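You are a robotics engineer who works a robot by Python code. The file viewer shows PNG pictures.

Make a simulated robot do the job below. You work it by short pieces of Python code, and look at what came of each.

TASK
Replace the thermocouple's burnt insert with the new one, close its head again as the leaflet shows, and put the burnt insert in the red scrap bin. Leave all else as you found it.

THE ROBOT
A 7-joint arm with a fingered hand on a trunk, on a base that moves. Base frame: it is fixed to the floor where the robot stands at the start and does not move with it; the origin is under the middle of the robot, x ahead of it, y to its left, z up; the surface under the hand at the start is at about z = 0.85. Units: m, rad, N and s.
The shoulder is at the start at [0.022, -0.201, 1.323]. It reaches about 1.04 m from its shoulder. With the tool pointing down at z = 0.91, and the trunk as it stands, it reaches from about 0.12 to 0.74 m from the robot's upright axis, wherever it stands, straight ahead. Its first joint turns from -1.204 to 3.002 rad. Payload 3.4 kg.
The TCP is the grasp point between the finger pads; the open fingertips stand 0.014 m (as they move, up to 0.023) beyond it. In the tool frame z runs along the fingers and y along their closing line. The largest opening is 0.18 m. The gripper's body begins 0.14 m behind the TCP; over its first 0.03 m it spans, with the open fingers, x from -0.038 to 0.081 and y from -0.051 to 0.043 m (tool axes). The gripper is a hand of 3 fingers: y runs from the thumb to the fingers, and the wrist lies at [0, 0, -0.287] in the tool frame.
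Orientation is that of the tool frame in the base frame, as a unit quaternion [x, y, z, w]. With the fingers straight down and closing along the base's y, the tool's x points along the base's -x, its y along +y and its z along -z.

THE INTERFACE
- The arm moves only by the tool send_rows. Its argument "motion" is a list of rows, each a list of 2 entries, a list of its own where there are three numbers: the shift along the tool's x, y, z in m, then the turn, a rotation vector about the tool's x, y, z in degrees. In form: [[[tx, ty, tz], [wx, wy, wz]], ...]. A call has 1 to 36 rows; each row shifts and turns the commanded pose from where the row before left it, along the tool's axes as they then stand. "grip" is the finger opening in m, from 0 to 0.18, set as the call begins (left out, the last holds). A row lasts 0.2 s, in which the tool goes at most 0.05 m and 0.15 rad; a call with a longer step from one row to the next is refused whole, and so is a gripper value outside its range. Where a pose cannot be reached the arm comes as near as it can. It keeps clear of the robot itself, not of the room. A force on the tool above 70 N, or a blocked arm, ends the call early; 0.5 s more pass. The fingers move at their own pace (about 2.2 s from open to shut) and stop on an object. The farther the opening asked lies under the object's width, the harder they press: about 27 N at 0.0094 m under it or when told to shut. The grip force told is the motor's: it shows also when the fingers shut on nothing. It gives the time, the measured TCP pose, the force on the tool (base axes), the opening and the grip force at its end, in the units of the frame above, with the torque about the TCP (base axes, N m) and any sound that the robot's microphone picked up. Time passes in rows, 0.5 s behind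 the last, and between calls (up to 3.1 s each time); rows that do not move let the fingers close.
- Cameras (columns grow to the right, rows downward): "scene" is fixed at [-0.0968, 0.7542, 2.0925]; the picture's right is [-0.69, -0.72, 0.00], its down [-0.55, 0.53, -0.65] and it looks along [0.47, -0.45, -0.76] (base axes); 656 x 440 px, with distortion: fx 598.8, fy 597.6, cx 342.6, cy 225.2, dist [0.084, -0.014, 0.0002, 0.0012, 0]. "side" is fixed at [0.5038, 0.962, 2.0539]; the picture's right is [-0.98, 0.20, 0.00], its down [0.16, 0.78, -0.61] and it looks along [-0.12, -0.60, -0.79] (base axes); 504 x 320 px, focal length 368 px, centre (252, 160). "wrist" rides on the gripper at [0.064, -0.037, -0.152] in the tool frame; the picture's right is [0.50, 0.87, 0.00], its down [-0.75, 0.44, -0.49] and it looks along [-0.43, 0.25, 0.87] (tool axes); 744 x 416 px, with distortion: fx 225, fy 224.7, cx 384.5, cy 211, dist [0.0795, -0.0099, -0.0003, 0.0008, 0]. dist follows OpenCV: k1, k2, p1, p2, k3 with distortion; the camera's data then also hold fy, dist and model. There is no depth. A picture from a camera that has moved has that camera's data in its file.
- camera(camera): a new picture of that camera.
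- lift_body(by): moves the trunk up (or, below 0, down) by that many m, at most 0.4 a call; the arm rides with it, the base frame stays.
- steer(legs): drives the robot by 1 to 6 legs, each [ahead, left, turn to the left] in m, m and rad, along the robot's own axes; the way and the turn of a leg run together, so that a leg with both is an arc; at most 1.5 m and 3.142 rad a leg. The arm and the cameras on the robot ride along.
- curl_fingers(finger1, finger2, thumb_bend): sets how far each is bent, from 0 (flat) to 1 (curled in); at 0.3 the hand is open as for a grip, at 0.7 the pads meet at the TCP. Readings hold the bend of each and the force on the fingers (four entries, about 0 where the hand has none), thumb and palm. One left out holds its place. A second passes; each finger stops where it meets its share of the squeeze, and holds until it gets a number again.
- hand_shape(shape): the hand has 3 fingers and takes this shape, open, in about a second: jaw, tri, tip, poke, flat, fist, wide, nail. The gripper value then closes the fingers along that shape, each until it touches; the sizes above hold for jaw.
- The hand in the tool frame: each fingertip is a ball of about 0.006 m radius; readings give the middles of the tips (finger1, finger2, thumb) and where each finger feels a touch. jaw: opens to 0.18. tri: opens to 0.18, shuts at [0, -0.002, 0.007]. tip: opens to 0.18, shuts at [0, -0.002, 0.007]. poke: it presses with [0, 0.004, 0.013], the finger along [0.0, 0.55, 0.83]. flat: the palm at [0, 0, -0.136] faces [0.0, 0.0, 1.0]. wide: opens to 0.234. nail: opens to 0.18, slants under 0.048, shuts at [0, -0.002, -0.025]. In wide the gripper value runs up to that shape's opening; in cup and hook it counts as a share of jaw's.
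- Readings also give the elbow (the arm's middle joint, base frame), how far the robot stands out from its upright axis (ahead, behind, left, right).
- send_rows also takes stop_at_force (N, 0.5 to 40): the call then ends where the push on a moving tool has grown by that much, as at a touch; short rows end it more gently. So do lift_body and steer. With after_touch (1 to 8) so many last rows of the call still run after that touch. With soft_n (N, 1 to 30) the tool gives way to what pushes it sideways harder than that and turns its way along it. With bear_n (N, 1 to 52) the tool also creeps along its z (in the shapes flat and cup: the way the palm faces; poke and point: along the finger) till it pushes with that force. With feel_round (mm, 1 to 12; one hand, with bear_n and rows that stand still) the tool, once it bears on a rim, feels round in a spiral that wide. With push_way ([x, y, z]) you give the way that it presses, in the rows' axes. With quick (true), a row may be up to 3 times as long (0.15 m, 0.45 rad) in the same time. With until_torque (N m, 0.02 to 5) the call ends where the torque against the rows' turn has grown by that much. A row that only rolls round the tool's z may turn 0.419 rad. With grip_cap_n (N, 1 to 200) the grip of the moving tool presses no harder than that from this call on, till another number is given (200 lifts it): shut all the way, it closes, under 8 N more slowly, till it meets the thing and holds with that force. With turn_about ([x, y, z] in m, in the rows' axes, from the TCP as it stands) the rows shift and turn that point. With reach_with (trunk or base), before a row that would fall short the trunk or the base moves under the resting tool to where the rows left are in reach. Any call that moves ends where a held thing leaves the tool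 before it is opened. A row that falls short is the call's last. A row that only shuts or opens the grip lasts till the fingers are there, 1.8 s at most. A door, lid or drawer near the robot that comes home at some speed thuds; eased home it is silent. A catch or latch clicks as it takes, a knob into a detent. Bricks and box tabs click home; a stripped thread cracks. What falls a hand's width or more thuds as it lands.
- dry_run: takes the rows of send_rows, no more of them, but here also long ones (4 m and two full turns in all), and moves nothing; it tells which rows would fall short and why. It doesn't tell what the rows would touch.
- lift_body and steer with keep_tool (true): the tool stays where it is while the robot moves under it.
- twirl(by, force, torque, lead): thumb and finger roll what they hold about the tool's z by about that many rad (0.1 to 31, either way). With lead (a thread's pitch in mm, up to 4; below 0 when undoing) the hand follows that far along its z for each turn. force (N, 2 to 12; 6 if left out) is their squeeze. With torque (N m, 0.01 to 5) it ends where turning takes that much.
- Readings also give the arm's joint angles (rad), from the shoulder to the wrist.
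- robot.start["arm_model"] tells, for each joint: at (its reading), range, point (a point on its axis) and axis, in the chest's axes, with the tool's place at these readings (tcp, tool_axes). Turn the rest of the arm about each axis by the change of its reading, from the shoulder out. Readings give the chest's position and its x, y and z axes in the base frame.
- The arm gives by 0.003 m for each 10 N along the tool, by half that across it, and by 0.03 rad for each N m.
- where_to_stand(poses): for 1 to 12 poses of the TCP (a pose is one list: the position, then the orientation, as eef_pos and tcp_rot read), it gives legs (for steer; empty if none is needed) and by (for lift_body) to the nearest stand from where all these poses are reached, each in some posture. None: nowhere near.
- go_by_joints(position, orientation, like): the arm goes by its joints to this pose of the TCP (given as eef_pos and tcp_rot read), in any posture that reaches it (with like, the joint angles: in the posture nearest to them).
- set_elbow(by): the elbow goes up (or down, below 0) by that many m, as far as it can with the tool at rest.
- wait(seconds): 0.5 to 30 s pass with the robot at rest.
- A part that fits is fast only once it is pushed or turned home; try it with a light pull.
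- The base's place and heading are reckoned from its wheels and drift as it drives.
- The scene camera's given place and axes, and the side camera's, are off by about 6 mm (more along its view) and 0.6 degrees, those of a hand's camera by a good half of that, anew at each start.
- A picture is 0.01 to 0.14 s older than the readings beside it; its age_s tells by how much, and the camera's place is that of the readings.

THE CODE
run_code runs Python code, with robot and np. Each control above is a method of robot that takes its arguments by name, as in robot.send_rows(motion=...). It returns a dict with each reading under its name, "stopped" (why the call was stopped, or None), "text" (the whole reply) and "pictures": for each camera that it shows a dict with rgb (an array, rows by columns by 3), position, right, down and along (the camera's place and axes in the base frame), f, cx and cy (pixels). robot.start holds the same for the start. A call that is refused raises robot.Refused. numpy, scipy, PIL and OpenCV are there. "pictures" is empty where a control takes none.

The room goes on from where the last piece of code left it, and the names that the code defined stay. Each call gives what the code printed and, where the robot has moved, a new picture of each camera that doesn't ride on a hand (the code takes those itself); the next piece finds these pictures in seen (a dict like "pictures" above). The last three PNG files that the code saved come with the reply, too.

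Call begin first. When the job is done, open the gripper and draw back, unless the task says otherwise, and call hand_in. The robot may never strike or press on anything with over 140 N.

Request:
begin()

```text
The code runs in /workdir/runs/start0.
clock: 0.0
eef_pos: [0.478, -0.3067, 1.2146]
tcp_rot: [0.001, 1.0, 0.0, -0.001]
ft_force: [0.0, 0.8, -0.6]
ft_torque: [-0.01, -0.02, 0.03]
gripper_width: 0.1801
grip_force: 0.0
shape: jaw
bend: [0.3, 0.3, 0.3]
finger forces: [0.0, 0.1, 0.0, 0.1, 0.1, 0.0]
fingertips: [[0.0835, 0.0482, 0.0078], [-0.0826, 0.0481, 0.0072], [0.0001, -0.0958, 0.0076]]
joint angles: [1.932, 1.077, -1.567, 1.67, -1.372, 1.868, 2.194]
elbow: [0.2195, -0.5259, 1.3984]
trunk travel left (down, up): [-0.429, 0.113]
robot x, y, heading: [-0.0005, -0.0029, -0.004]
stands out: [0.57, 0.258, 0.24, 0.604]
chest position: [0.0051, -0.0072, 1.3249]
chest axes: [[0.9999, 0.0001, -0.0103], [0.0, 1.0, 0.0053], [0.0103, -0.0053, 0.9999]]
at 0 s; pictures: scene, side
```

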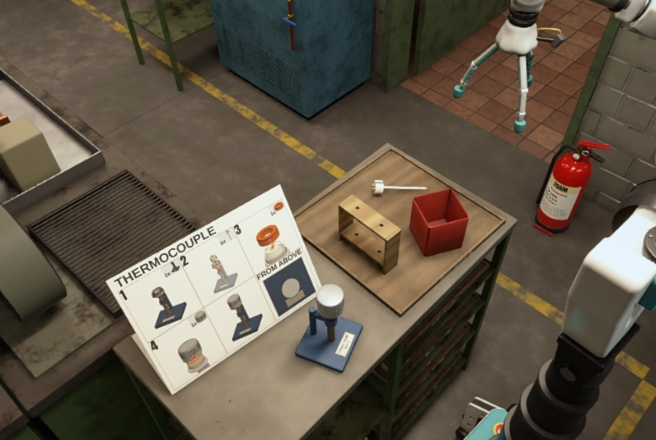

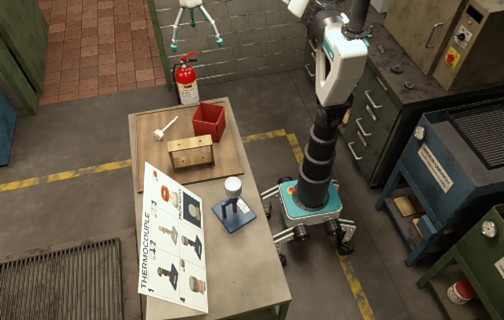

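```python
import numpy as np, cv2
from PIL import Image
print(robot.start.keys())
print(robot.start['text'])
print(robot.start['arm_model'])
for k,v in robot.start['pictures'].items():
    print(k,{a:b for a,b in v.items() if a!='rgb'})
r=robot.camera(camera='wrist')
print(r['text'])
p=r['pictures']['wrist']
print({a:b for a,b in p.items() if a!='rgb'})
Image.fromarray(p['rgb']).resize((1488,832),Image.LANCZOS).save('w.png')
s=robot.start['pictures']['scene']['rgb']
Image.fromarray(s[170:410,90:380]).resize((1450,1200),Image.LANCZOS).save('s1.png')
Image.fromarray(s[130:330,280:530]).resize((1250,1000),Image.LANCZOS).save('s2.png')
```

```text
dict_keys(['stopped', 'text', 'clock', 'eef_pos', 'tcp_rot', 'ft_force', 'ft_torque', 'gripper_width', 'grip_force', 'shape', 'bend', 'finger forces', 'fingertips', 'joint angles', 'elbow', 'trunk travel left (down, up)', 'robot x, y, heading', 'stands out', 'chest position', 'chest axes', 'pictures', 'arm_model'])
clock: 0.0
eef_pos: [0.478, -0.3067, 1.2146]
tcp_rot: [0.001, 1.0, 0.0, -0.001]
ft_force: [0.0, 0.8, -0.6]
ft_torque: [-0.01, -0.02, 0.03]
gripper_width: 0.1801
grip_force: 0.0
shape: jaw
bend: [0.3, 0.3, 0.3]
finger forces: [0.0, 0.1, 0.0, 0.1, 0.1, 0.0]
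fingertips: [[0.0835, 0.0482, 0.0078], [-0.0826, 0.0481, 0.0072], [0.0001, -0.0958, 0.0076]]
joint angles: [1.932, 1.077, -1.567, 1.67, -1.372, 1.868, 2.194]
elbow: [0.2195, -0.5259, 1.3984]
trunk travel left (down, up): [-0.429, 0.113]
robot x, y, heading: [-0.0005, -0.0029, -0.004]
stands out: [0.57, 0.258, 0.24, 0.604]
chest position: [0.0051, -0.0072, 1.3249]
chest axes: [[0.9999, 0.0001, -0.0103], [0.0, 1.0, 0.0053], [0.0103, -0.0053, 0.9999]]
{'at': [1.9326, 1.07757, -1.56696, 1.66993, -1.37131, 1.86733, 2.19423], 'range': [[-1.15192, 2.96706], [-0.40143, 2.56563], [-2.56563, 2.56563], [0.03491, 2.51327], [-2.86234, 2.86234], [-2.00713, 2.00713], [-3.00197, 3.00197]], 'point': [[0.0167, -0.1191, 0.0012], [0.0167, -0.194, 0.0016], [0.0677, -0.2956, 0.0216], [0.2133, -0.5173, 0.0784], [0.318, -0.4803, 0.1186], [0.4663, -0.2911, 0.1892], [0.4669, -0.2917, 0.1342]], 'axis': [[-0.0001, -1.0, 0.0053], [0.3563, -0.0049, -0.9344], [0.4424, -0.8799, 0.1733], [-0.3594, 0.0031, 0.9332], [0.7738, 0.5598, 0.2962], [-0.5824, 0.8128, -0.0147], [0.0119, -0.0095, -0.9999]], 'slides': [False, False, False, False, False, False, False], 'tcp': [0.4697, -0.2939, -0.098], 'tool_axes': [[-0.9999, 0.0016, -0.0119], [0.0017, 1.0, -0.0095], [0.0119, -0.0095, -0.9999]]}
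scene {'position': array([-0.0968,  0.7542,  2.0925]), 'right': array([-0.6896, -0.7242,  0.    ]), 'down': array([-0.5517,  0.5253, -0.6478]), 'along': array([ 0.4691, -0.4467, -0.7618]), 'f': 598.8, 'cx': 342.6, 'cy': 225.2, 'fy': 597.6, 'dist': array([ 0.084 , -0.014 ,  0.0002,  0.0012,  0.    ]), 'model': 'radial', 'age_s': 0.068}
wrist {'position': array([ 0.4129, -0.3436,  1.3656]), 'right': array([-0.4988,  0.8667,  0.0019]), 'down': array([0.7552, 0.4335, 0.4917]), 'along': array([ 0.4253,  0.2468, -0.8708]), 'f': 225.0, 'cx': 384.5, 'cy': 211.0, 'fy': 224.7, 'dist': array([ 0.0795, -0.0099, -0.0003,  0.0008,  0.    ]), 'model': 'radial', 'age_s': 0.026}
side {'position': array([0.5038, 0.962 , 2.0539]), 'right': array([-0.9801,  0.1986,  0.    ]), 'down': array([ 0.1572,  0.7757, -0.6112]), 'along': array([-0.1214, -0.599 , -0.7915]), 'f': 367.9, 'cx': 252.0, 'cy': 160.0, 'age_s': 0.063}
taken
{'position': array([ 0.4129, -0.3436,  1.3656]), 'right': array([-0.4988,  0.8667,  0.0019]), 'down': array([0.7552, 0.4335, 0.4917]), 'along': array([ 0.4253,  0.2468, -0.8708]), 'f': 225.0, 'cx': 384.5, 'cy': 211.0, 'fy': 224.7, 'dist': array([ 0.0795, -0.0099, -0.0003,  0.0008,  0.    ]), 'model': 'radial', 'age_s': 0.026}
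at 0 s; pictures: w.png, s1.png, s2.png
```

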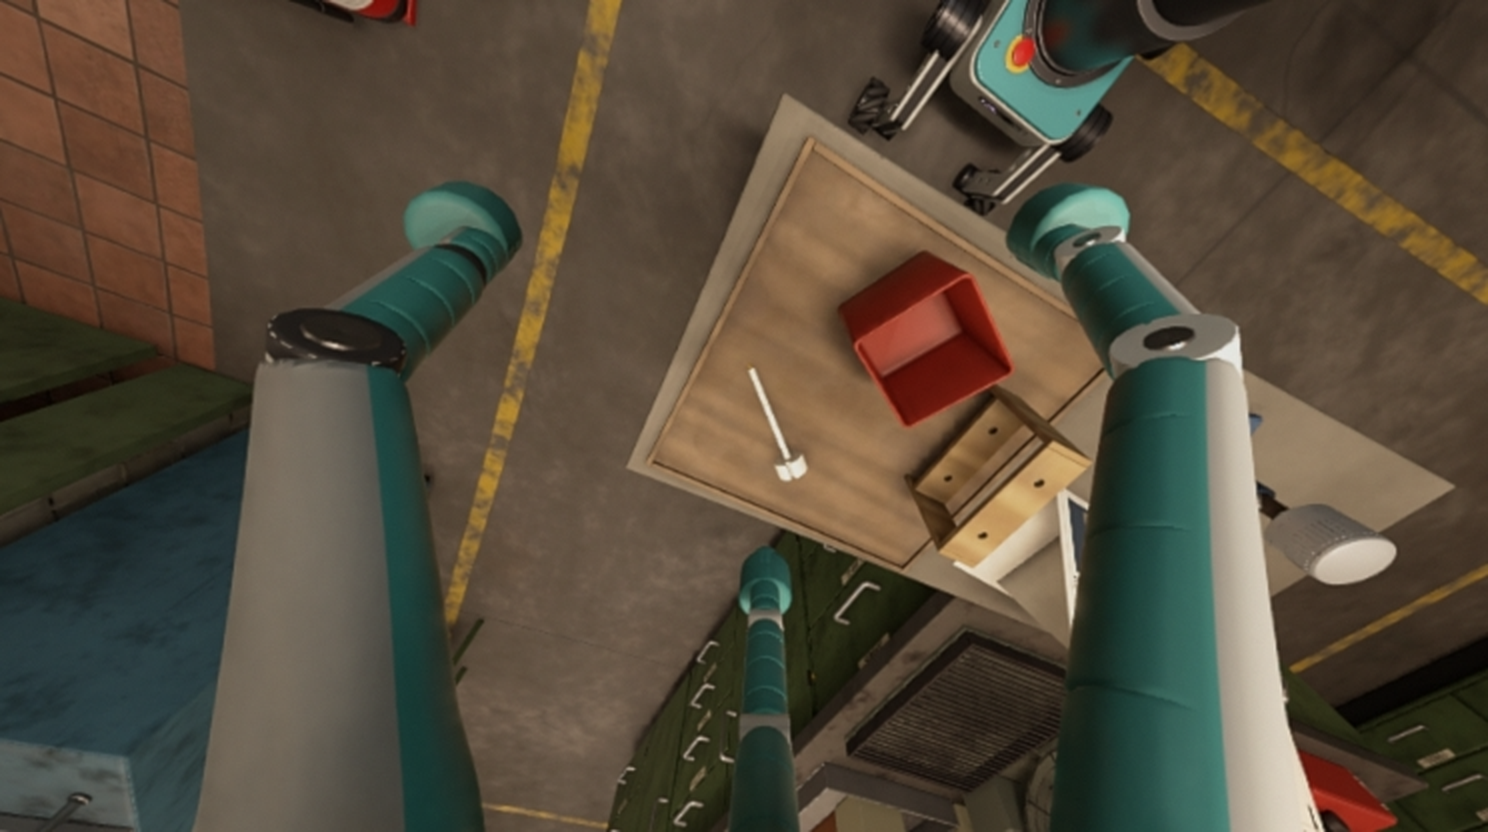

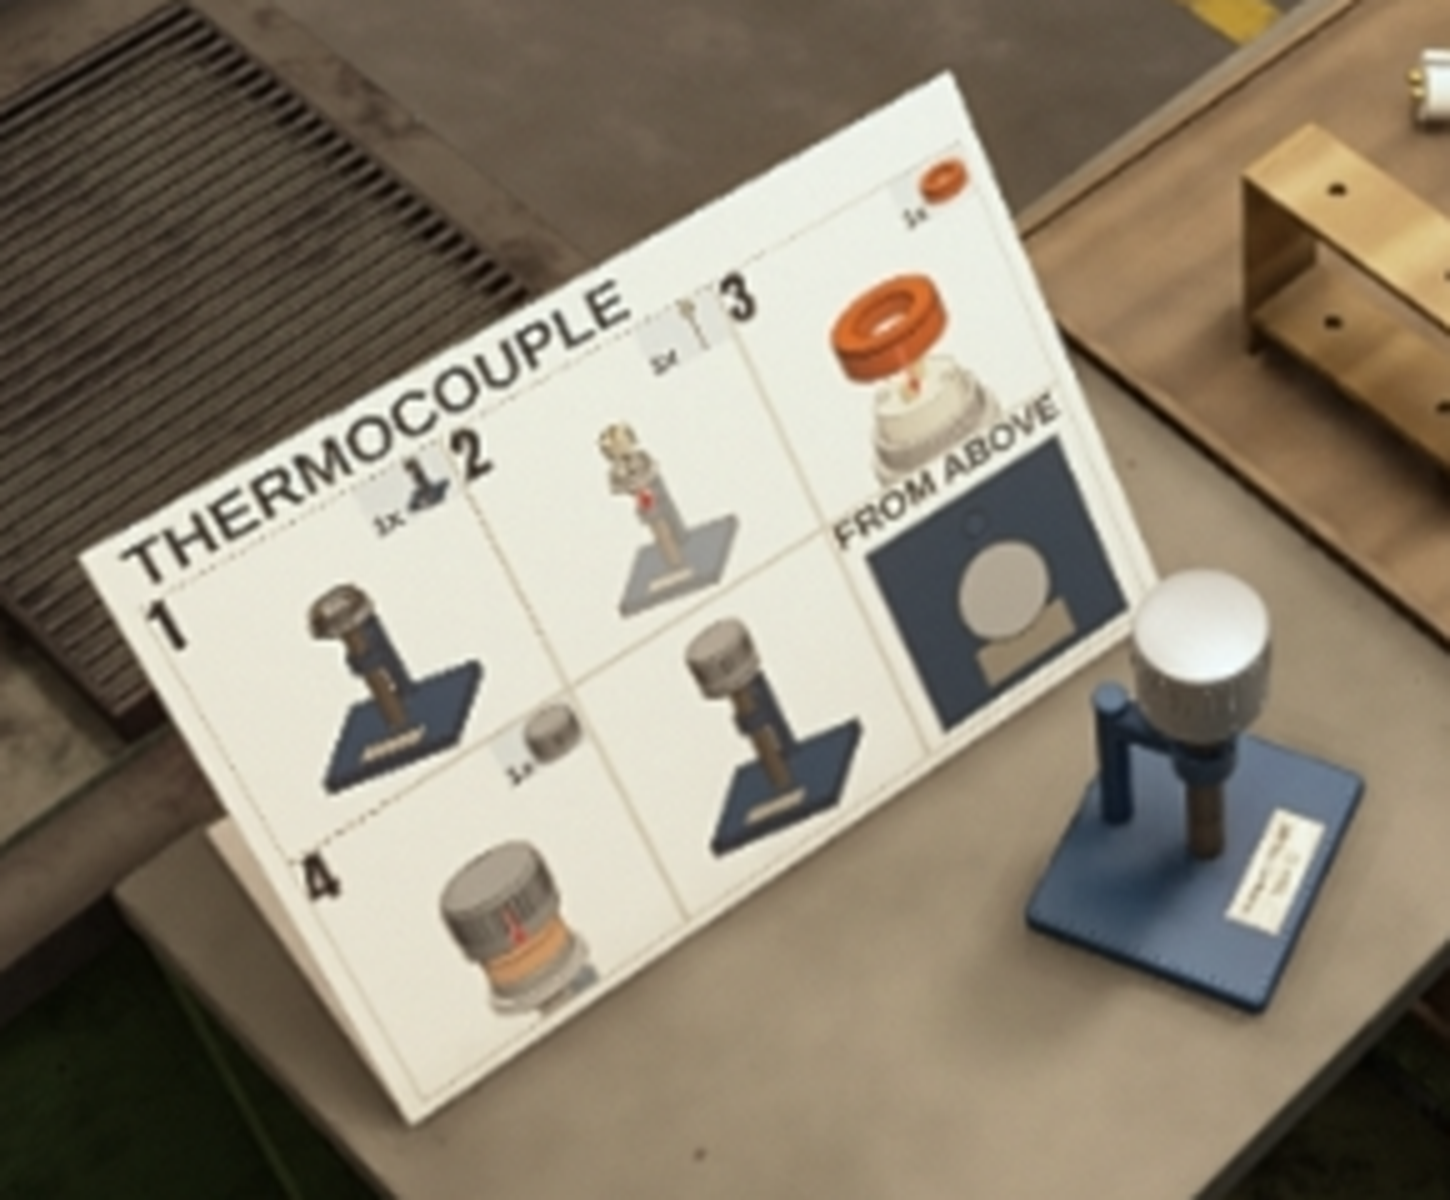

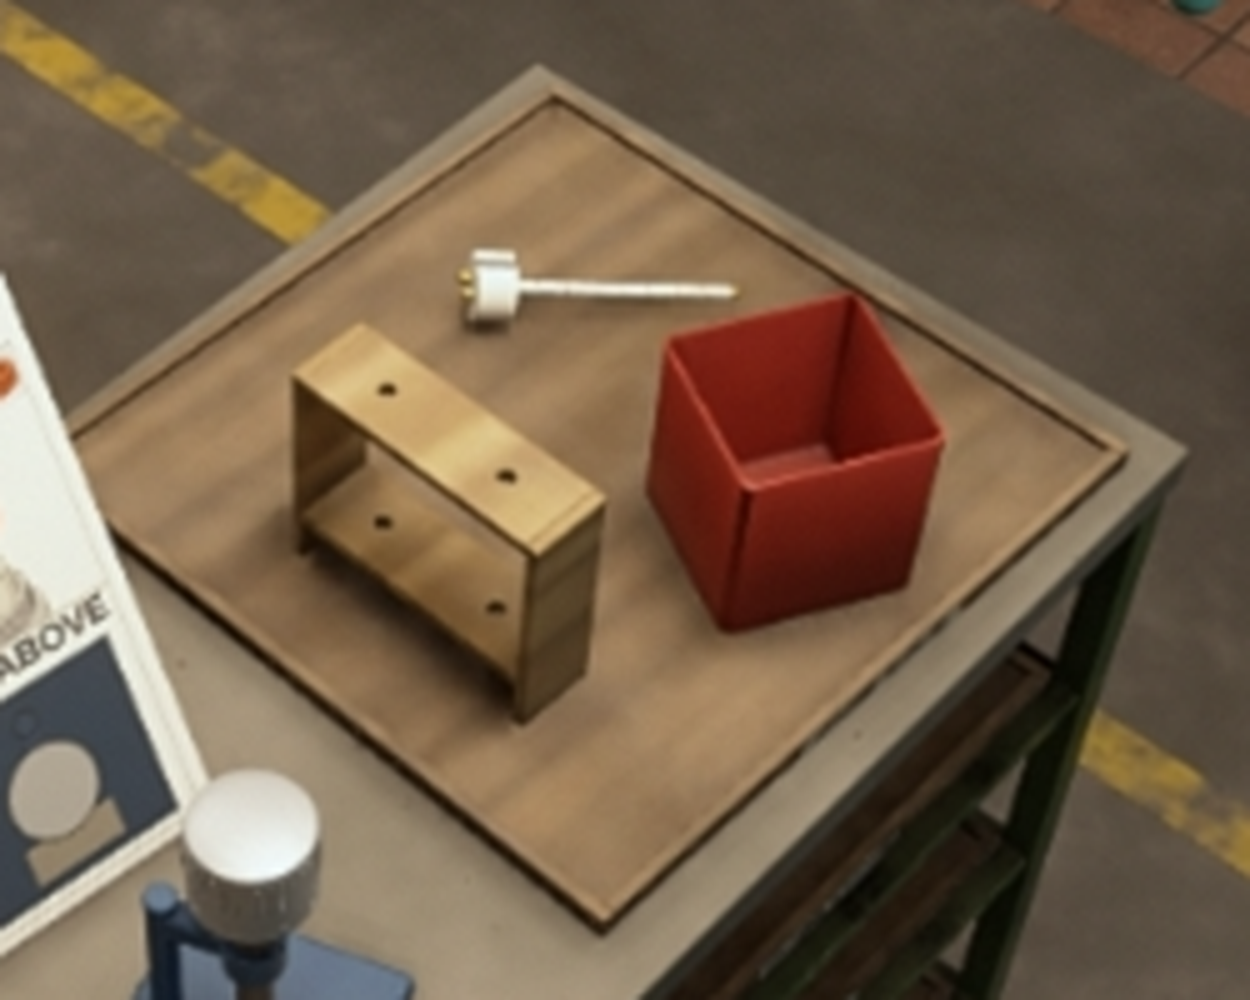

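```python
from scipy.spatial.transform import Rotation as Rot
def Kof(p): return np.array([[p['f'],0,p['cx']],[0,p.get('fy',p['f']),p['cy']],[0,0,1]],float)
def Dof(p): return np.array(p.get('dist',np.zeros(5)),float)
def Rof(p):
    M=np.array([p['right'],p['down'],p['along']],float)
    u,_,vt=np.linalg.svd(M); return u@vt
def ray(p,uv):
    x=cv2.undistortPointsIter(np.array([[uv]],float),Kof(p),Dof(p),None,None,(cv2.TERM_CRITERIA_COUNT|cv2.TERM_CRITERIA_EPS,100,1e-9))[0,0]
    d=Rof(p).T@np.array([x[0],x[1],1.]); return np.array(p['position'],float),d/np.linalg.norm(d)
def proj(p,X):
    X=np.atleast_2d(np.array(X,float)); Xc=(X-p['position'])@Rof(p).T
    return cv2.projectPoints(Xc,np.zeros(3),np.zeros(3),Kof(p),Dof(p))[0][:,0]
def onz(p,uv,z):
    o,d=ray(p,uv); return o+d*(z-o[2])/d[2]
def tri(*obs):
    A=np.zeros((3,3));b=np.zeros(3);rs=[]
    for p,uv in obs:
        o,d=ray(p,uv);P=np.eye(3)-np.outer(d,d);A+=P;b+=P@o;rs.append((o,P))
    X=np.linalg.solve(A,b); return X,[round(float(np.linalg.norm(P@(X-o))),4) for o,P in rs]
np.set_printoptions(precision=4,suppress=True)
S0=robot.start['pictures']['scene'];D0=robot.start['pictures']['side'];W0=p
def crop(p,box,k,name):
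    im=Image.fromarray(p['rgb'] if isinstance(p,dict) else p).crop(box); im=im.resize((im.width*k,im.height*k),Image.BICUBIC); im.save(name)
print('cap top',tri((S0,(330,295.5)),(D0,(233,183)),(W0,(675,280))))
print('insert head',tri((S0,(378.5,187.5)),(D0,(159,134)),(W0,(395,233))))
print('insert tip',tri((S0,(427,188.3)),(D0,(178,116.5)),(W0,(376,184.5))))
print('rack hole A',tri((S0,(357.3,207.5)),(W0,(491,267.5))))
print('rack hole B',tri((S0,(381.2,225)),(W0,(519.5,241.5))))
print('table corner',tri((S0,(387.6,143)),(W0,(313.5,233))))
print('table corner',tri((S0,(517.5,220)),(W0,(392,47))))
for uv in [(106,281),(279.5,184),(173,395),(323,290)]:
    print(uv,onz(S0,uv,0.85))
crop(D0,(120,90,300,320),5,'d.png')
```

```text
cap top (array([0.4323, 0.2821, 1.0374]), [0.006, 0.0066, 0.0035])
insert head (array([ 0.6912, -0.1436,  0.8711]), [0.0092, 0.0078, 0.0074])
insert tip (array([ 0.6035, -0.2519,  0.853 ]), [0.0068, 0.0062, 0.0055])
rack hole A (array([0.6037, 0.0383, 0.9857]), [0.0019, 0.0019])
rack hole B (array([0.5218, 0.0372, 0.9864]), [0.0014, 0.0014])
table corner (array([ 0.841 , -0.3319,  0.8203]), [0.0043, 0.0043])
table corner (array([ 0.3609, -0.3561,  0.8241]), [0.0024, 0.0024])
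(106, 281) [0.9431 0.5796 0.85  ]
(279.5, 184) [0.9076 0.0497 0.85  ]
(173, 395) [0.5713 0.6271 0.85  ]
(323, 290) [0.5483 0.2074 0.85  ]
at 0 s; pictures: d.png
```

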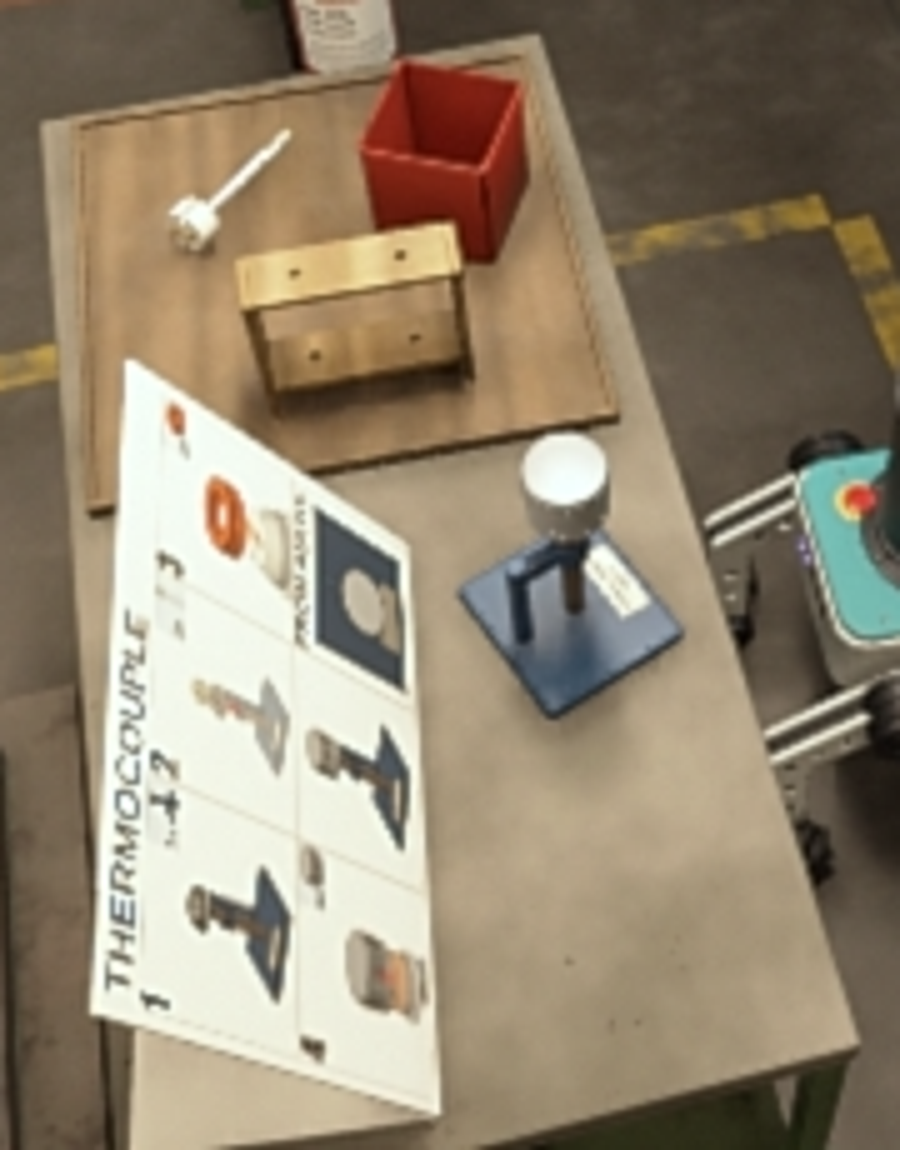

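```python
last=robot.start
def upd(r):
    global last
    if 'eef_pos' in r: last=r
    return r
def pose(): return np.array(last['eef_pos'],float),Rot.from_quat(last['tcp_rot'])
RD=Rot.from_matrix(np.diag([-1.,1,-1]))
def Rdown(yaw): return Rot.from_euler('z',yaw,degrees=True)*RD
def mkrows(P,R,step=0.04,astep=0.13,p0=None,R0=None,n=None):
    if p0 is None: p0,R0=pose()
    if R is None: R=R0
    P=np.array(P,float); rv=(R0.inv()*R).as_rotvec()
    if n is None: n=int(max(1,np.ceil(np.linalg.norm(P-p0)/step),np.ceil(np.linalg.norm(rv)/astep)))
    rows=[];Rc=R0
    for i in range(n):
        rows.append([Rc.inv().apply((P-p0)/n).tolist(),np.degrees(rv/n).tolist()])
        Rc=Rc*Rot.from_rotvec(rv/n)
    return rows
def brief(r):
    keys=['stopped','eef_pos','tcp_rot','ft_force','ft_torque','gripper_width','grip_force','finger forces','joint angles']
    print({k:r.get(k) for k in keys})
    extra=[l for l in r['text'].split('\n') if l.split(':')[0] not in ('clock','eef_pos','tcp_rot','ft_force','ft_torque','gripper_width','grip_force','shape','bend','finger forces','fingertips','joint angles','elbow','trunk travel left (down, up)','robot x, y, heading','stands out','chest position','chest axes')]
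    if extra: print('   >>',extra)
def goto(P,R=None,step=0.04,astep=0.13,quiet=False,**kw):
    rows=mkrows(P,R,step,astep)
    while rows:
        r=upd(robot.send_rows(motion=rows[:36],**kw)); rows=rows[36:]
        if r['stopped']: break
    if not quiet: brief(r)
    return r
def dry(P,R=None,p0=None,R0=None):
    r=robot.dry_run(motion=mkrows(P,R,0.06,0.2,p0,R0)[:36]); print(r['text']); return r
def wcam(name=None,k=2):
    p=robot.camera(camera='wrist')['pictures']['wrist']
    if name: Image.fromarray(p['rgb']).resize((744*k,416*k),Image.BICUBIC).save(name)
    return p
dry([0.48,0.33,1.2],Rdown(0))
dry([0.48,0.33,1.2],Rdown(-30))
dry([0.48,0.33,1.2],Rdown(60))
```

```text
would fall short: row 11 (row 11: joint 2 at its end (1 is at the shoulder); short by 0.022 m and 0.0 rad; no clear posture reaches the last pose from here; it does with the base 0.1 m ahead and 0.0 to the left; it does with the tool turned by [0.262, 0.0, 0.0] rad about the base axes; with reach_with the robot looks for a place from which the rows are in reach)
fingertips at the last pose, as now bent (base frame): [[0.395, 0.379, 1.195], [0.561, 0.379, 1.196], [0.478, 0.235, 1.195]]
would fall short: row 11 (row 11: joint 2, 7 at its end (1 is at the shoulder); short by 0.036 m and 0.017 rad; no clear posture reaches the last pose from here; it does with the base 0.1 m ahead and 0.0 to the left; it does with the tool turned by [0.244, 0.07, 0.0] rad about the base axes; with reach_with the robot looks for a place from which the rows are in reach)
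fingertips at the last pose, as now bent (base frame): [[0.43, 0.414, 1.195], [0.574, 0.331, 1.195], [0.43, 0.248, 1.195]]
would fall short: row 11 (row 11: joint 2 at its end (1 is at the shoulder); short by 0.022 m and 0.035 rad; no clear posture reaches the last pose from here; it does with the base 0.1 m ahead and 0.0 to the left; it does with the tool turned by [0.244, 0.07, 0.0] rad about the base axes; with reach_with the robot looks for a place from which the rows are in reach)
fingertips at the last pose, as now bent (base frame): [[0.395, 0.283, 1.195], [0.478, 0.427, 1.195], [0.561, 0.283, 1.195]]
at 0 s; pictures: scene, side
```

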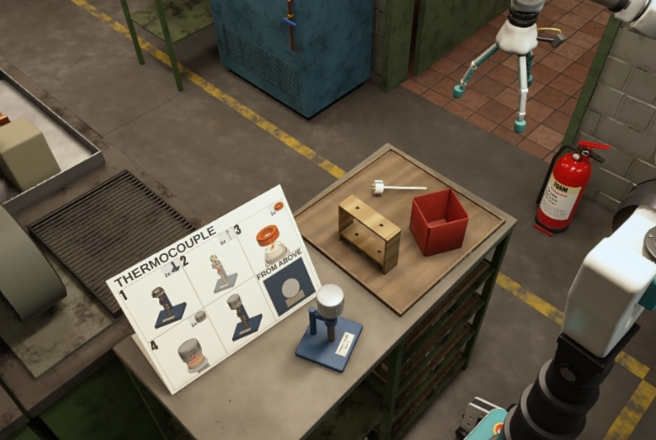

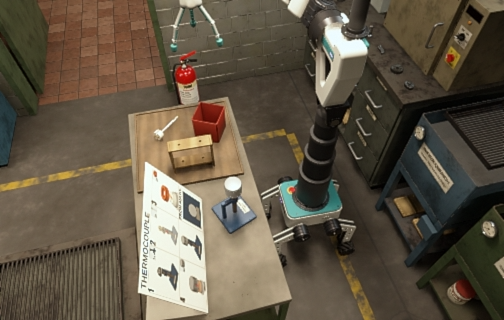

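```python
crop(D0,(230,100,504,320),4,'d.png')
for n,uv in dict(blueleg1=(377,207),blueleg2=(417,266),greenleg=(411,295),wheelFL=(283,260),wheelBL=(347,250),tableleg=(277,318)).items(): print(n,onz(D0,uv,0))
for n,uv in dict(tcornerNL=(291,298),tcornerNR=(228,97),bluetop1=(424,113),bluetop2=(504,188)).items(): print(n,onz(D0,uv,0.84))
def P7(p,R): return list(p)+list(R.as_quat())
poses=[P7([0.432,0.282,1.02],Rdown(y)) for y in (0,60,120)]+[P7([0.432,0.282,1.2],Rdown(0)),P7([0.69,-0.14,0.87],Rdown(40)),P7([0.52,0.037,1.15],Rdown(0))]
print(robot.where_to_stand(poses=poses)['text'])
```

```text
blueleg1 [-0.522  -0.0594  0.    ]
blueleg2 [-0.5908  0.354   0.    ]
greenleg [-0.4815  0.4999  0.    ]
wheelFL [0.158  0.1654 0.    ]
wheelBL [-0.2296  0.1807  0.    ]
tableleg [0.269  0.4702 0.    ]
tcornerNL [0.306  0.6207 0.84  ]
tcornerNR [ 0.3547 -0.3544  0.84  ]
bluetop1 [-0.5166 -0.0679  0.84  ]
bluetop2 [-0.6272  0.3769  0.84  ]
legs: [[0.075, 0.0, 0.0]]
by: 0.0
at 0 s; pictures: scene, side, d.png
```

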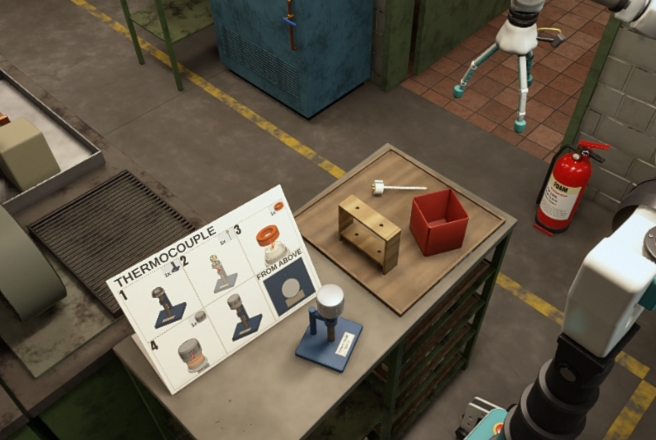

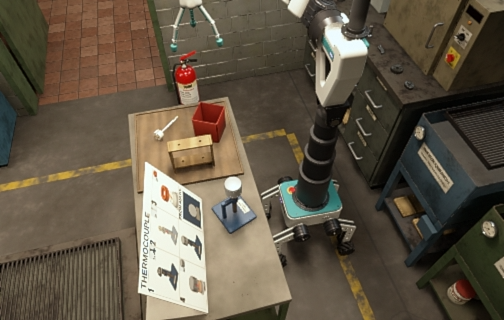

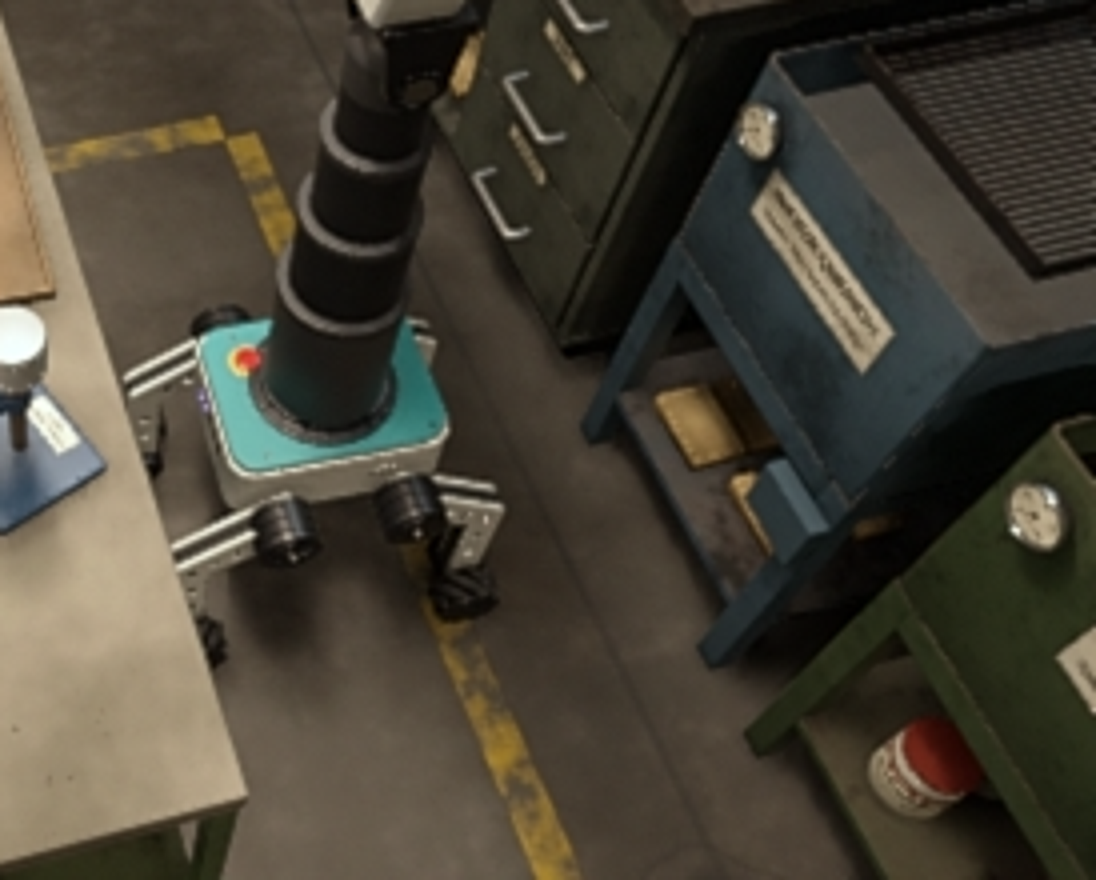

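```python
r=upd(robot.steer(legs=[[0,0.22,0]])); print(r['text'])
dry([0.48,0.33,1.2],Rdown(0))
dry([0.432,0.282,1.02],Rdown(60))
dry([0.69,-0.14,0.87],Rdown(40))
```

```text
clock: 2.2
eef_pos: [0.476, -0.0821, 1.2159]
tcp_rot: [0.001, 1.0, 0.0, -0.001]
ft_force: [-0.5, -0.4, 0.4]
ft_torque: [0.02, -0.03, 0.01]
gripper_width: 0.1801
grip_force: 0.1
shape: jaw
bend: [0.3, 0.3, 0.3]
finger forces: [0.1, 0.0, 0.1, 0.1, 0.0, 0.0]
fingertips: [[0.0835, 0.0482, 0.0078], [-0.0826, 0.0481, 0.0072], [0.0001, -0.0958, 0.0076]]
joint angles: [1.932, 1.077, -1.567, 1.67, -1.37, 1.868, 2.196]
elbow: [0.2224, -0.3004, 1.393]
trunk travel left (down, up): [-0.429, 0.113]
robot x, y, heading: [0.0015, 0.2242, -0.002]
stands out: [0.57, 0.273, 0.257, 0.604]
chest position: [0.0056, 0.2164, 1.3225]
chest axes: [[0.9999, 0.0002, -0.0103], [-0.0002, 1.0, 0.0054], [0.0103, -0.0054, 0.9999]]
every row is in reach
fingertips at the last pose, as now bent (base frame): [[0.397, 0.379, 1.193], [0.563, 0.379, 1.194], [0.48, 0.235, 1.194]]
every row is in reach
fingertips at the last pose, as now bent (base frame): [[0.349, 0.235, 1.013], [0.432, 0.379, 1.014], [0.515, 0.235, 1.014]]
every row is in reach
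fingertips at the last pose, as now bent (base frame): [[0.596, -0.155, 0.863], [0.723, -0.048, 0.864], [0.753, -0.212, 0.864]]
at 2 s; pictures: scene, side
```

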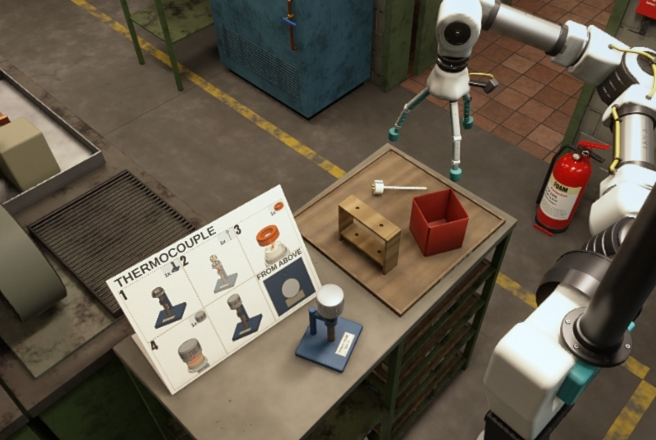

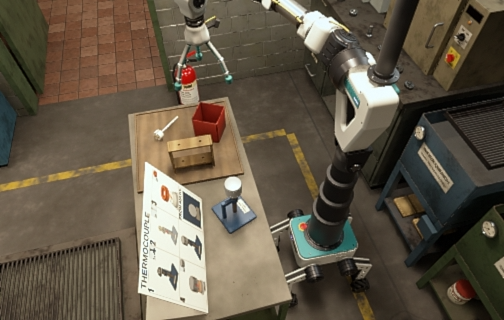

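```python
W1=wcam('w1.png')
goto([0.5,0.15,1.2],Rdown(0)); W2=wcam('w2.png')
goto([0.53,0.38,1.18],Rdown(-20)); W3=wcam('w3.png')
```

```text
{'stopped': None, 'eef_pos': [0.501, 0.153, 1.2032], 'tcp_rot': [0.001, 1.0, 0.0, -0.001], 'ft_force': [-0.3, 0.6, -0.6], 'ft_torque': [-0.01, -0.03, 0.0], 'gripper_width': 0.1801, 'grip_force': 0.0, 'finger forces': [0.0, 0.0, 0.0, 0.1, 0.0, 0.0], 'joint angles': [1.888, 0.576, -1.567, 1.581, -1.309, 1.74, 2.601]}
   >> ["joints allow a turn about the tool's z of: [0.349, -5.585]"]
{'stopped': None, 'eef_pos': [0.5283, 0.3797, 1.1757], 'tcp_rot': [0.17, 0.986, 0.003, 0.0], 'ft_force': [0.3, 0.0, 0.1], 'ft_torque': [0.01, 0.01, -0.02], 'gripper_width': 0.1801, 'grip_force': 0.1, 'finger forces': [0.0, 0.0, 0.0, 0.0, 0.1, 0.0], 'joint angles': [1.855, 0.012, -1.613, 1.105, -1.309, 1.656, 3.011]}
   >> ["joints allow a turn about the tool's z of: [0.0, -5.934]"]
at 7 s; pictures: scene, side, w1.png, w2.png, w3.png
```

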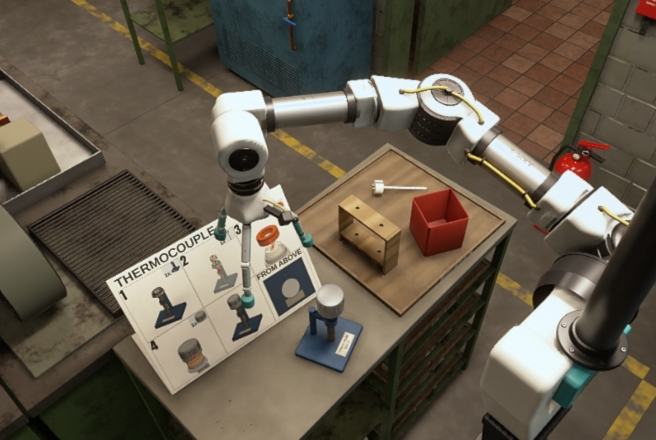

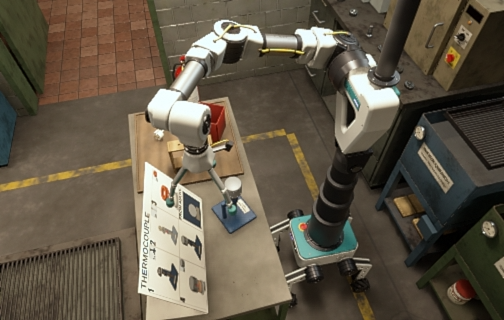

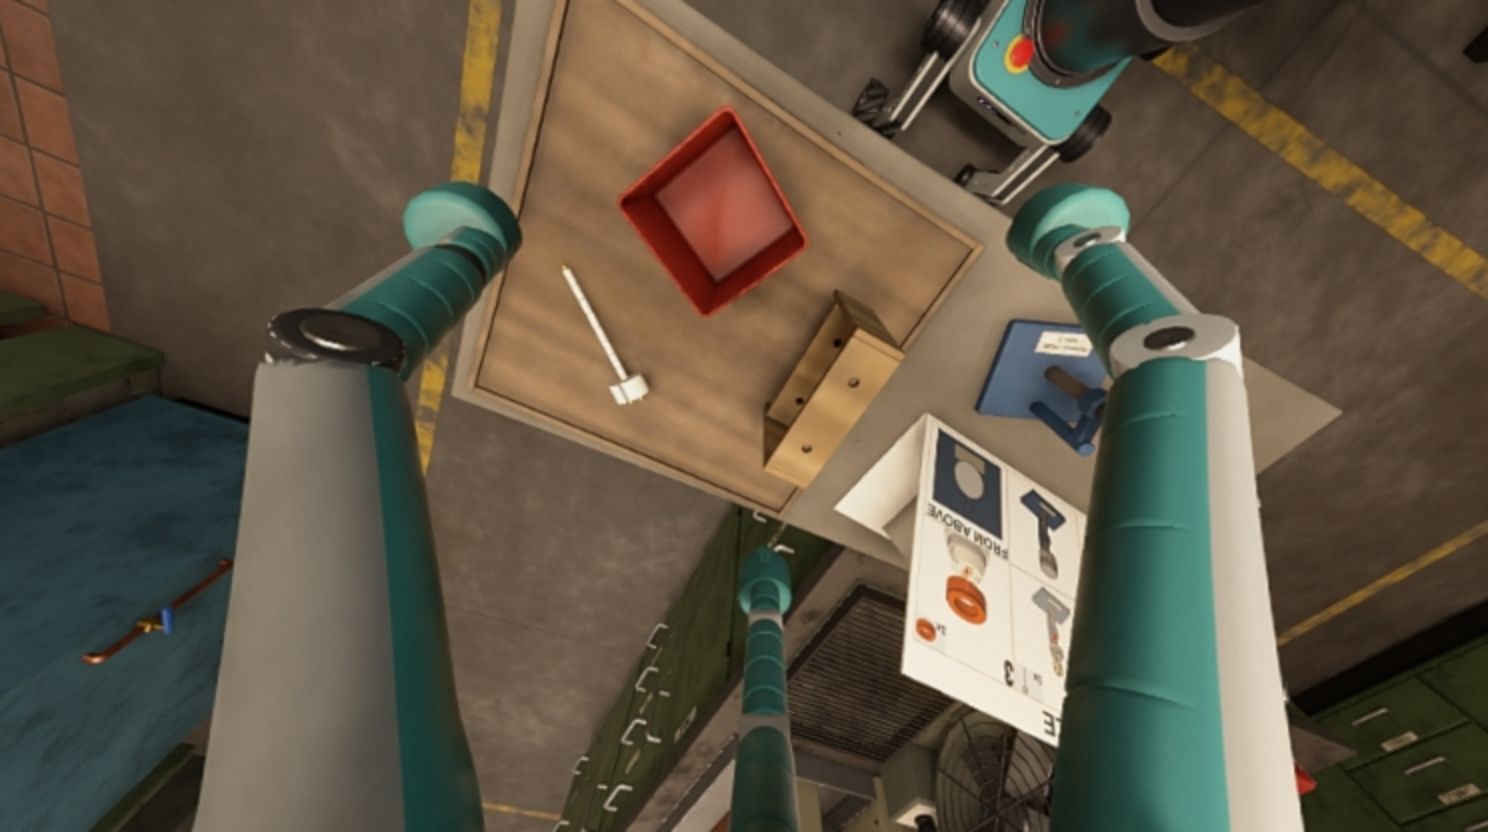

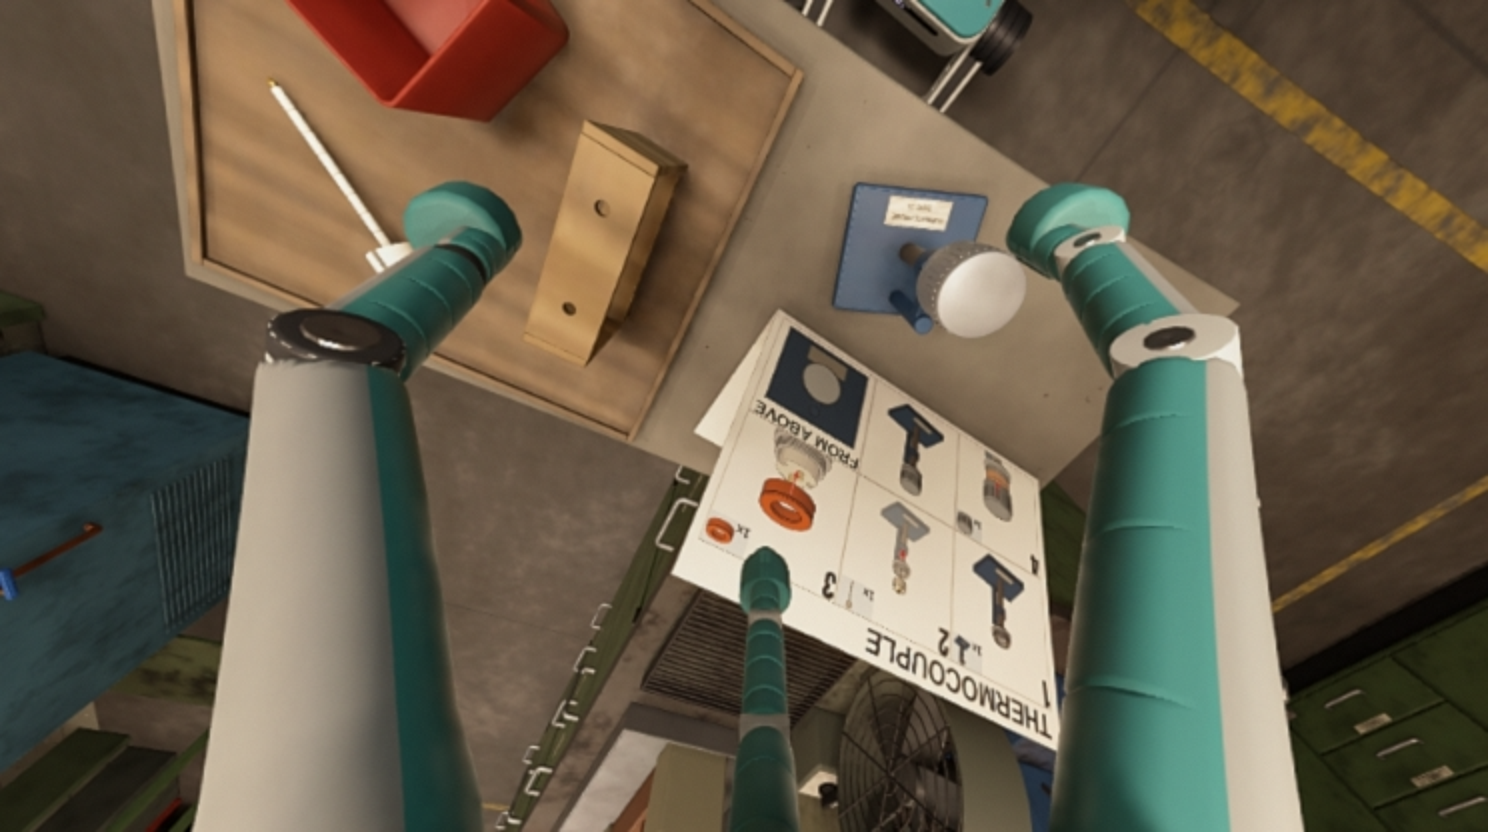

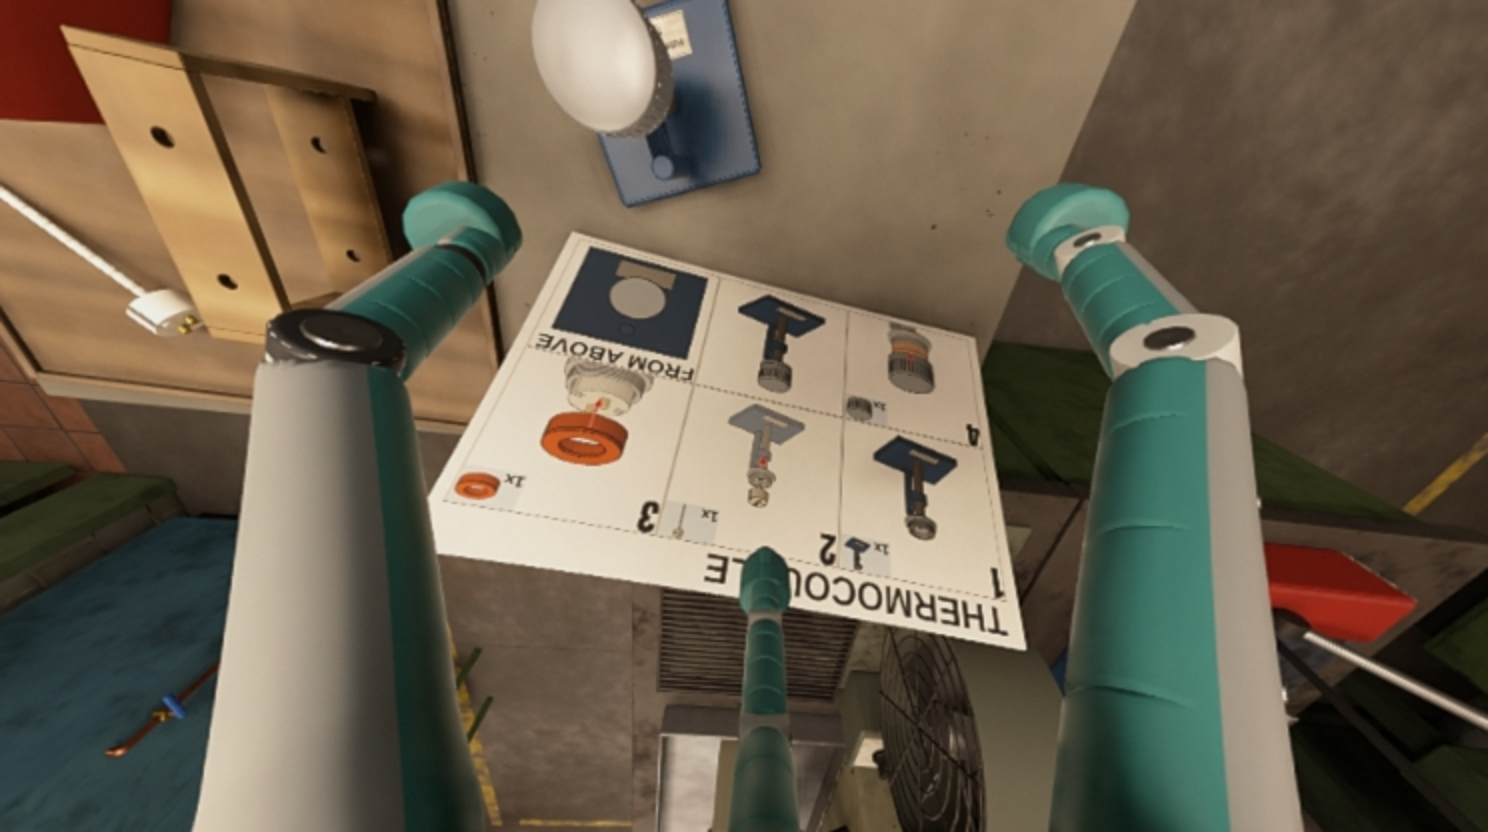

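```python
def h(u,v): return ((u+0.5)/2-0.5,(v+0.5)/2-0.5)
print('leaf BR',tri((W1,h(927,413)),(W2,h(779,310)),(W3,h(573,232))))
print('leaf TR',tri((W1,h(901,672)),(W2,h(672,573))))
print('leaf BL',tri((W2,h(1039,478)),(W3,h(976,338))))
print('leaf TL',tri((S0,(106,281)),(W3,h(1026,649))))
print('hole A',tri((W1,h(807,448)),(W2,h(569.5,308.5)),(W3,h(227,281))))
print('hole B',tri((W1,h(853.5,382.5)),(W2,h(601.5,207.5)),(W3,h(162,136))))
print('tip',tri((W0,h(751,366)),(W1,h(564,265)),(W2,h(271,81))))
print('post',tri((W1,h(1085,449)),(W2,h(924,325)),(W3,h(663,167))))
print('plate c',tri((W1,h(977,411)),(W2,h(834,305)),(W3,h(626,206))))
print('tray corner',tri((W1,h(982,247)),(W2,h(803,73))))
print('tray corner',tri((W0,h(647,463)),(W1,h(470,391)),(W2,h(192,267))))
```

```text
leaf BR (array([0.5492, 0.193 , 0.8552]), [0.002, 0.0017, 0.0033])
leaf TR (array([0.7033, 0.1845, 1.1126]), [0.0002, 0.0002])
leaf BL (array([0.5783, 0.6179, 0.8471]), [0.0001, 0.0001])
leaf TL (array([0.7356, 0.614 , 1.103 ]), [0.0034, 0.0034])
hole A (array([0.5969, 0.0293, 1.0013]), [0.0016, 0.0014, 0.0025])
hole B (array([0.5175, 0.0279, 1.0012]), [0.0024, 0.0009, 0.0032])
tip (array([ 0.601 , -0.2591,  0.8651]), [0.0005, 0.0009, 0.0009])
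post (array([0.4745, 0.294 , 0.9614]), [0.0025, 0.0012, 0.0029])
plate c (array([0.5154, 0.2424, 0.8585]), [0.002, 0.0005, 0.002])
tray corner (array([0.3694, 0.1092, 0.8627]), [0.0014, 0.0014])
tray corner (array([ 0.7976, -0.3112,  0.8661]), [0.0046, 0.0028, 0.0042])
at 7 s; pictures: none, as the robot has not moved
```

```python
LB=np.array([0.5492,0.193,0.852]);LL=np.array([0.5783,0.6179,0.850]);LT=np.array([0.7033,0.1845,1.1126])
ln=np.cross(LT-LB,LL-LB);ln/=np.linalg.norm(ln);print(ln)
TIPS=np.array([[0.0835,0.0482,0.0078],[-0.0826,0.0481,0.0072],[0,-0.0958,0.0076]])
R=Rot.from_euler('y',-20,degrees=True)*Rdown(-10)
P=np.array([0.575,0.40,1.08])
print((P+R.apply(TIPS)-LB)@ln,P+R.apply(TIPS),P+R.apply([0.064,-0.037,-0.152]))
dry(P,R)
```

```text
[-0.8583  0.0612  0.5095]
[0.1512 0.0464 0.1056] [[0.5083 0.462  1.0474]
 [0.6618 0.433  1.1039]
 [0.562  0.3057 1.0672]] [0.4577 0.3747 1.1991]
every row is in reach
fingertips at the last pose, as now bent (base frame): [[0.51, 0.46, 1.05], [0.663, 0.43, 1.106], [0.562, 0.303, 1.07]]
at 7 s; pictures: scene, side
```

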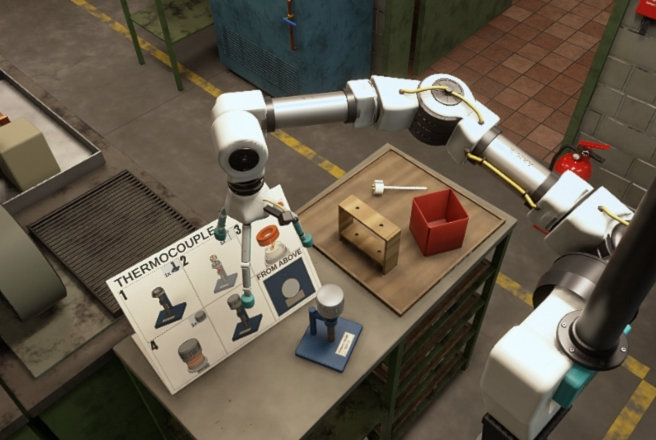

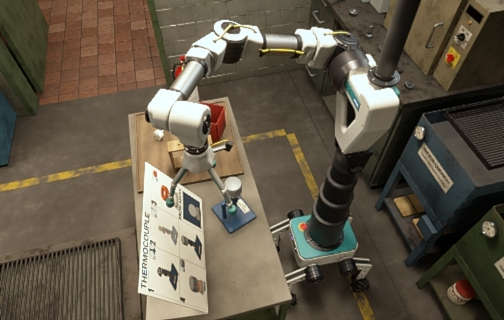

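```python
goto(P,R); W4=wcam('w1.png')
def rect(p,O,U,V,nu,nv,name):
    uu,vv=np.meshgrid(np.linspace(0,1,nu),np.linspace(0,1,nv))
    X=O+uu[...,None]*U+vv[...,None]*V
    Xc=(X.reshape(-1,3)-p['position'])@Rof(p).T
    x=Xc[:,0]/Xc[:,2];y=Xc[:,1]/Xc[:,2];r2=x*x+y*y;k1,k2,p1,p2,k3=Dof(p)
    f=1+k1*r2+k2*r2*r2
    xd=x*f+2*p1*x*y+p2*(r2+2*x*x);yd=y*f+p1*(r2+2*y*y)+2*p2*x*y
    K=Kof(p);mx=(K[0,0]*xd+K[0,2]).reshape(nv,nu).astype(np.float32);my=(K[1,1]*yd+K[1,2]).reshape(nv,nu).astype(np.float32)
    im=cv2.remap(p['rgb'],mx,my,cv2.INTER_CUBIC)
    if name: Image.fromarray(im).save(name)
    return im
_=rect(W4,LT+(LL-LB),LB-LL,LB-LT,1500,1060,'r.png')
```

```text
{'stopped': None, 'eef_pos': [0.574, 0.3958, 1.0783], 'tcp_rot': [0.089, 0.98, 0.013, 0.175], 'ft_force': [0.4, -0.2, 0.4], 'ft_torque': [0.03, 0.03, -0.05], 'gripper_width': 0.1801, 'grip_force': 0.1, 'finger forces': [0.0, 0.1, 0.0, 0.0, 0.0, 0.1], 'joint angles': [2.124, -0.127, -2.213, 1.332, -1.175, 0.998, 3.026]}
   >> ["joints allow a turn about the tool's z of: [0.0, -5.934]"]
at 9 s; pictures: scene, side, w1.png, r.png
```

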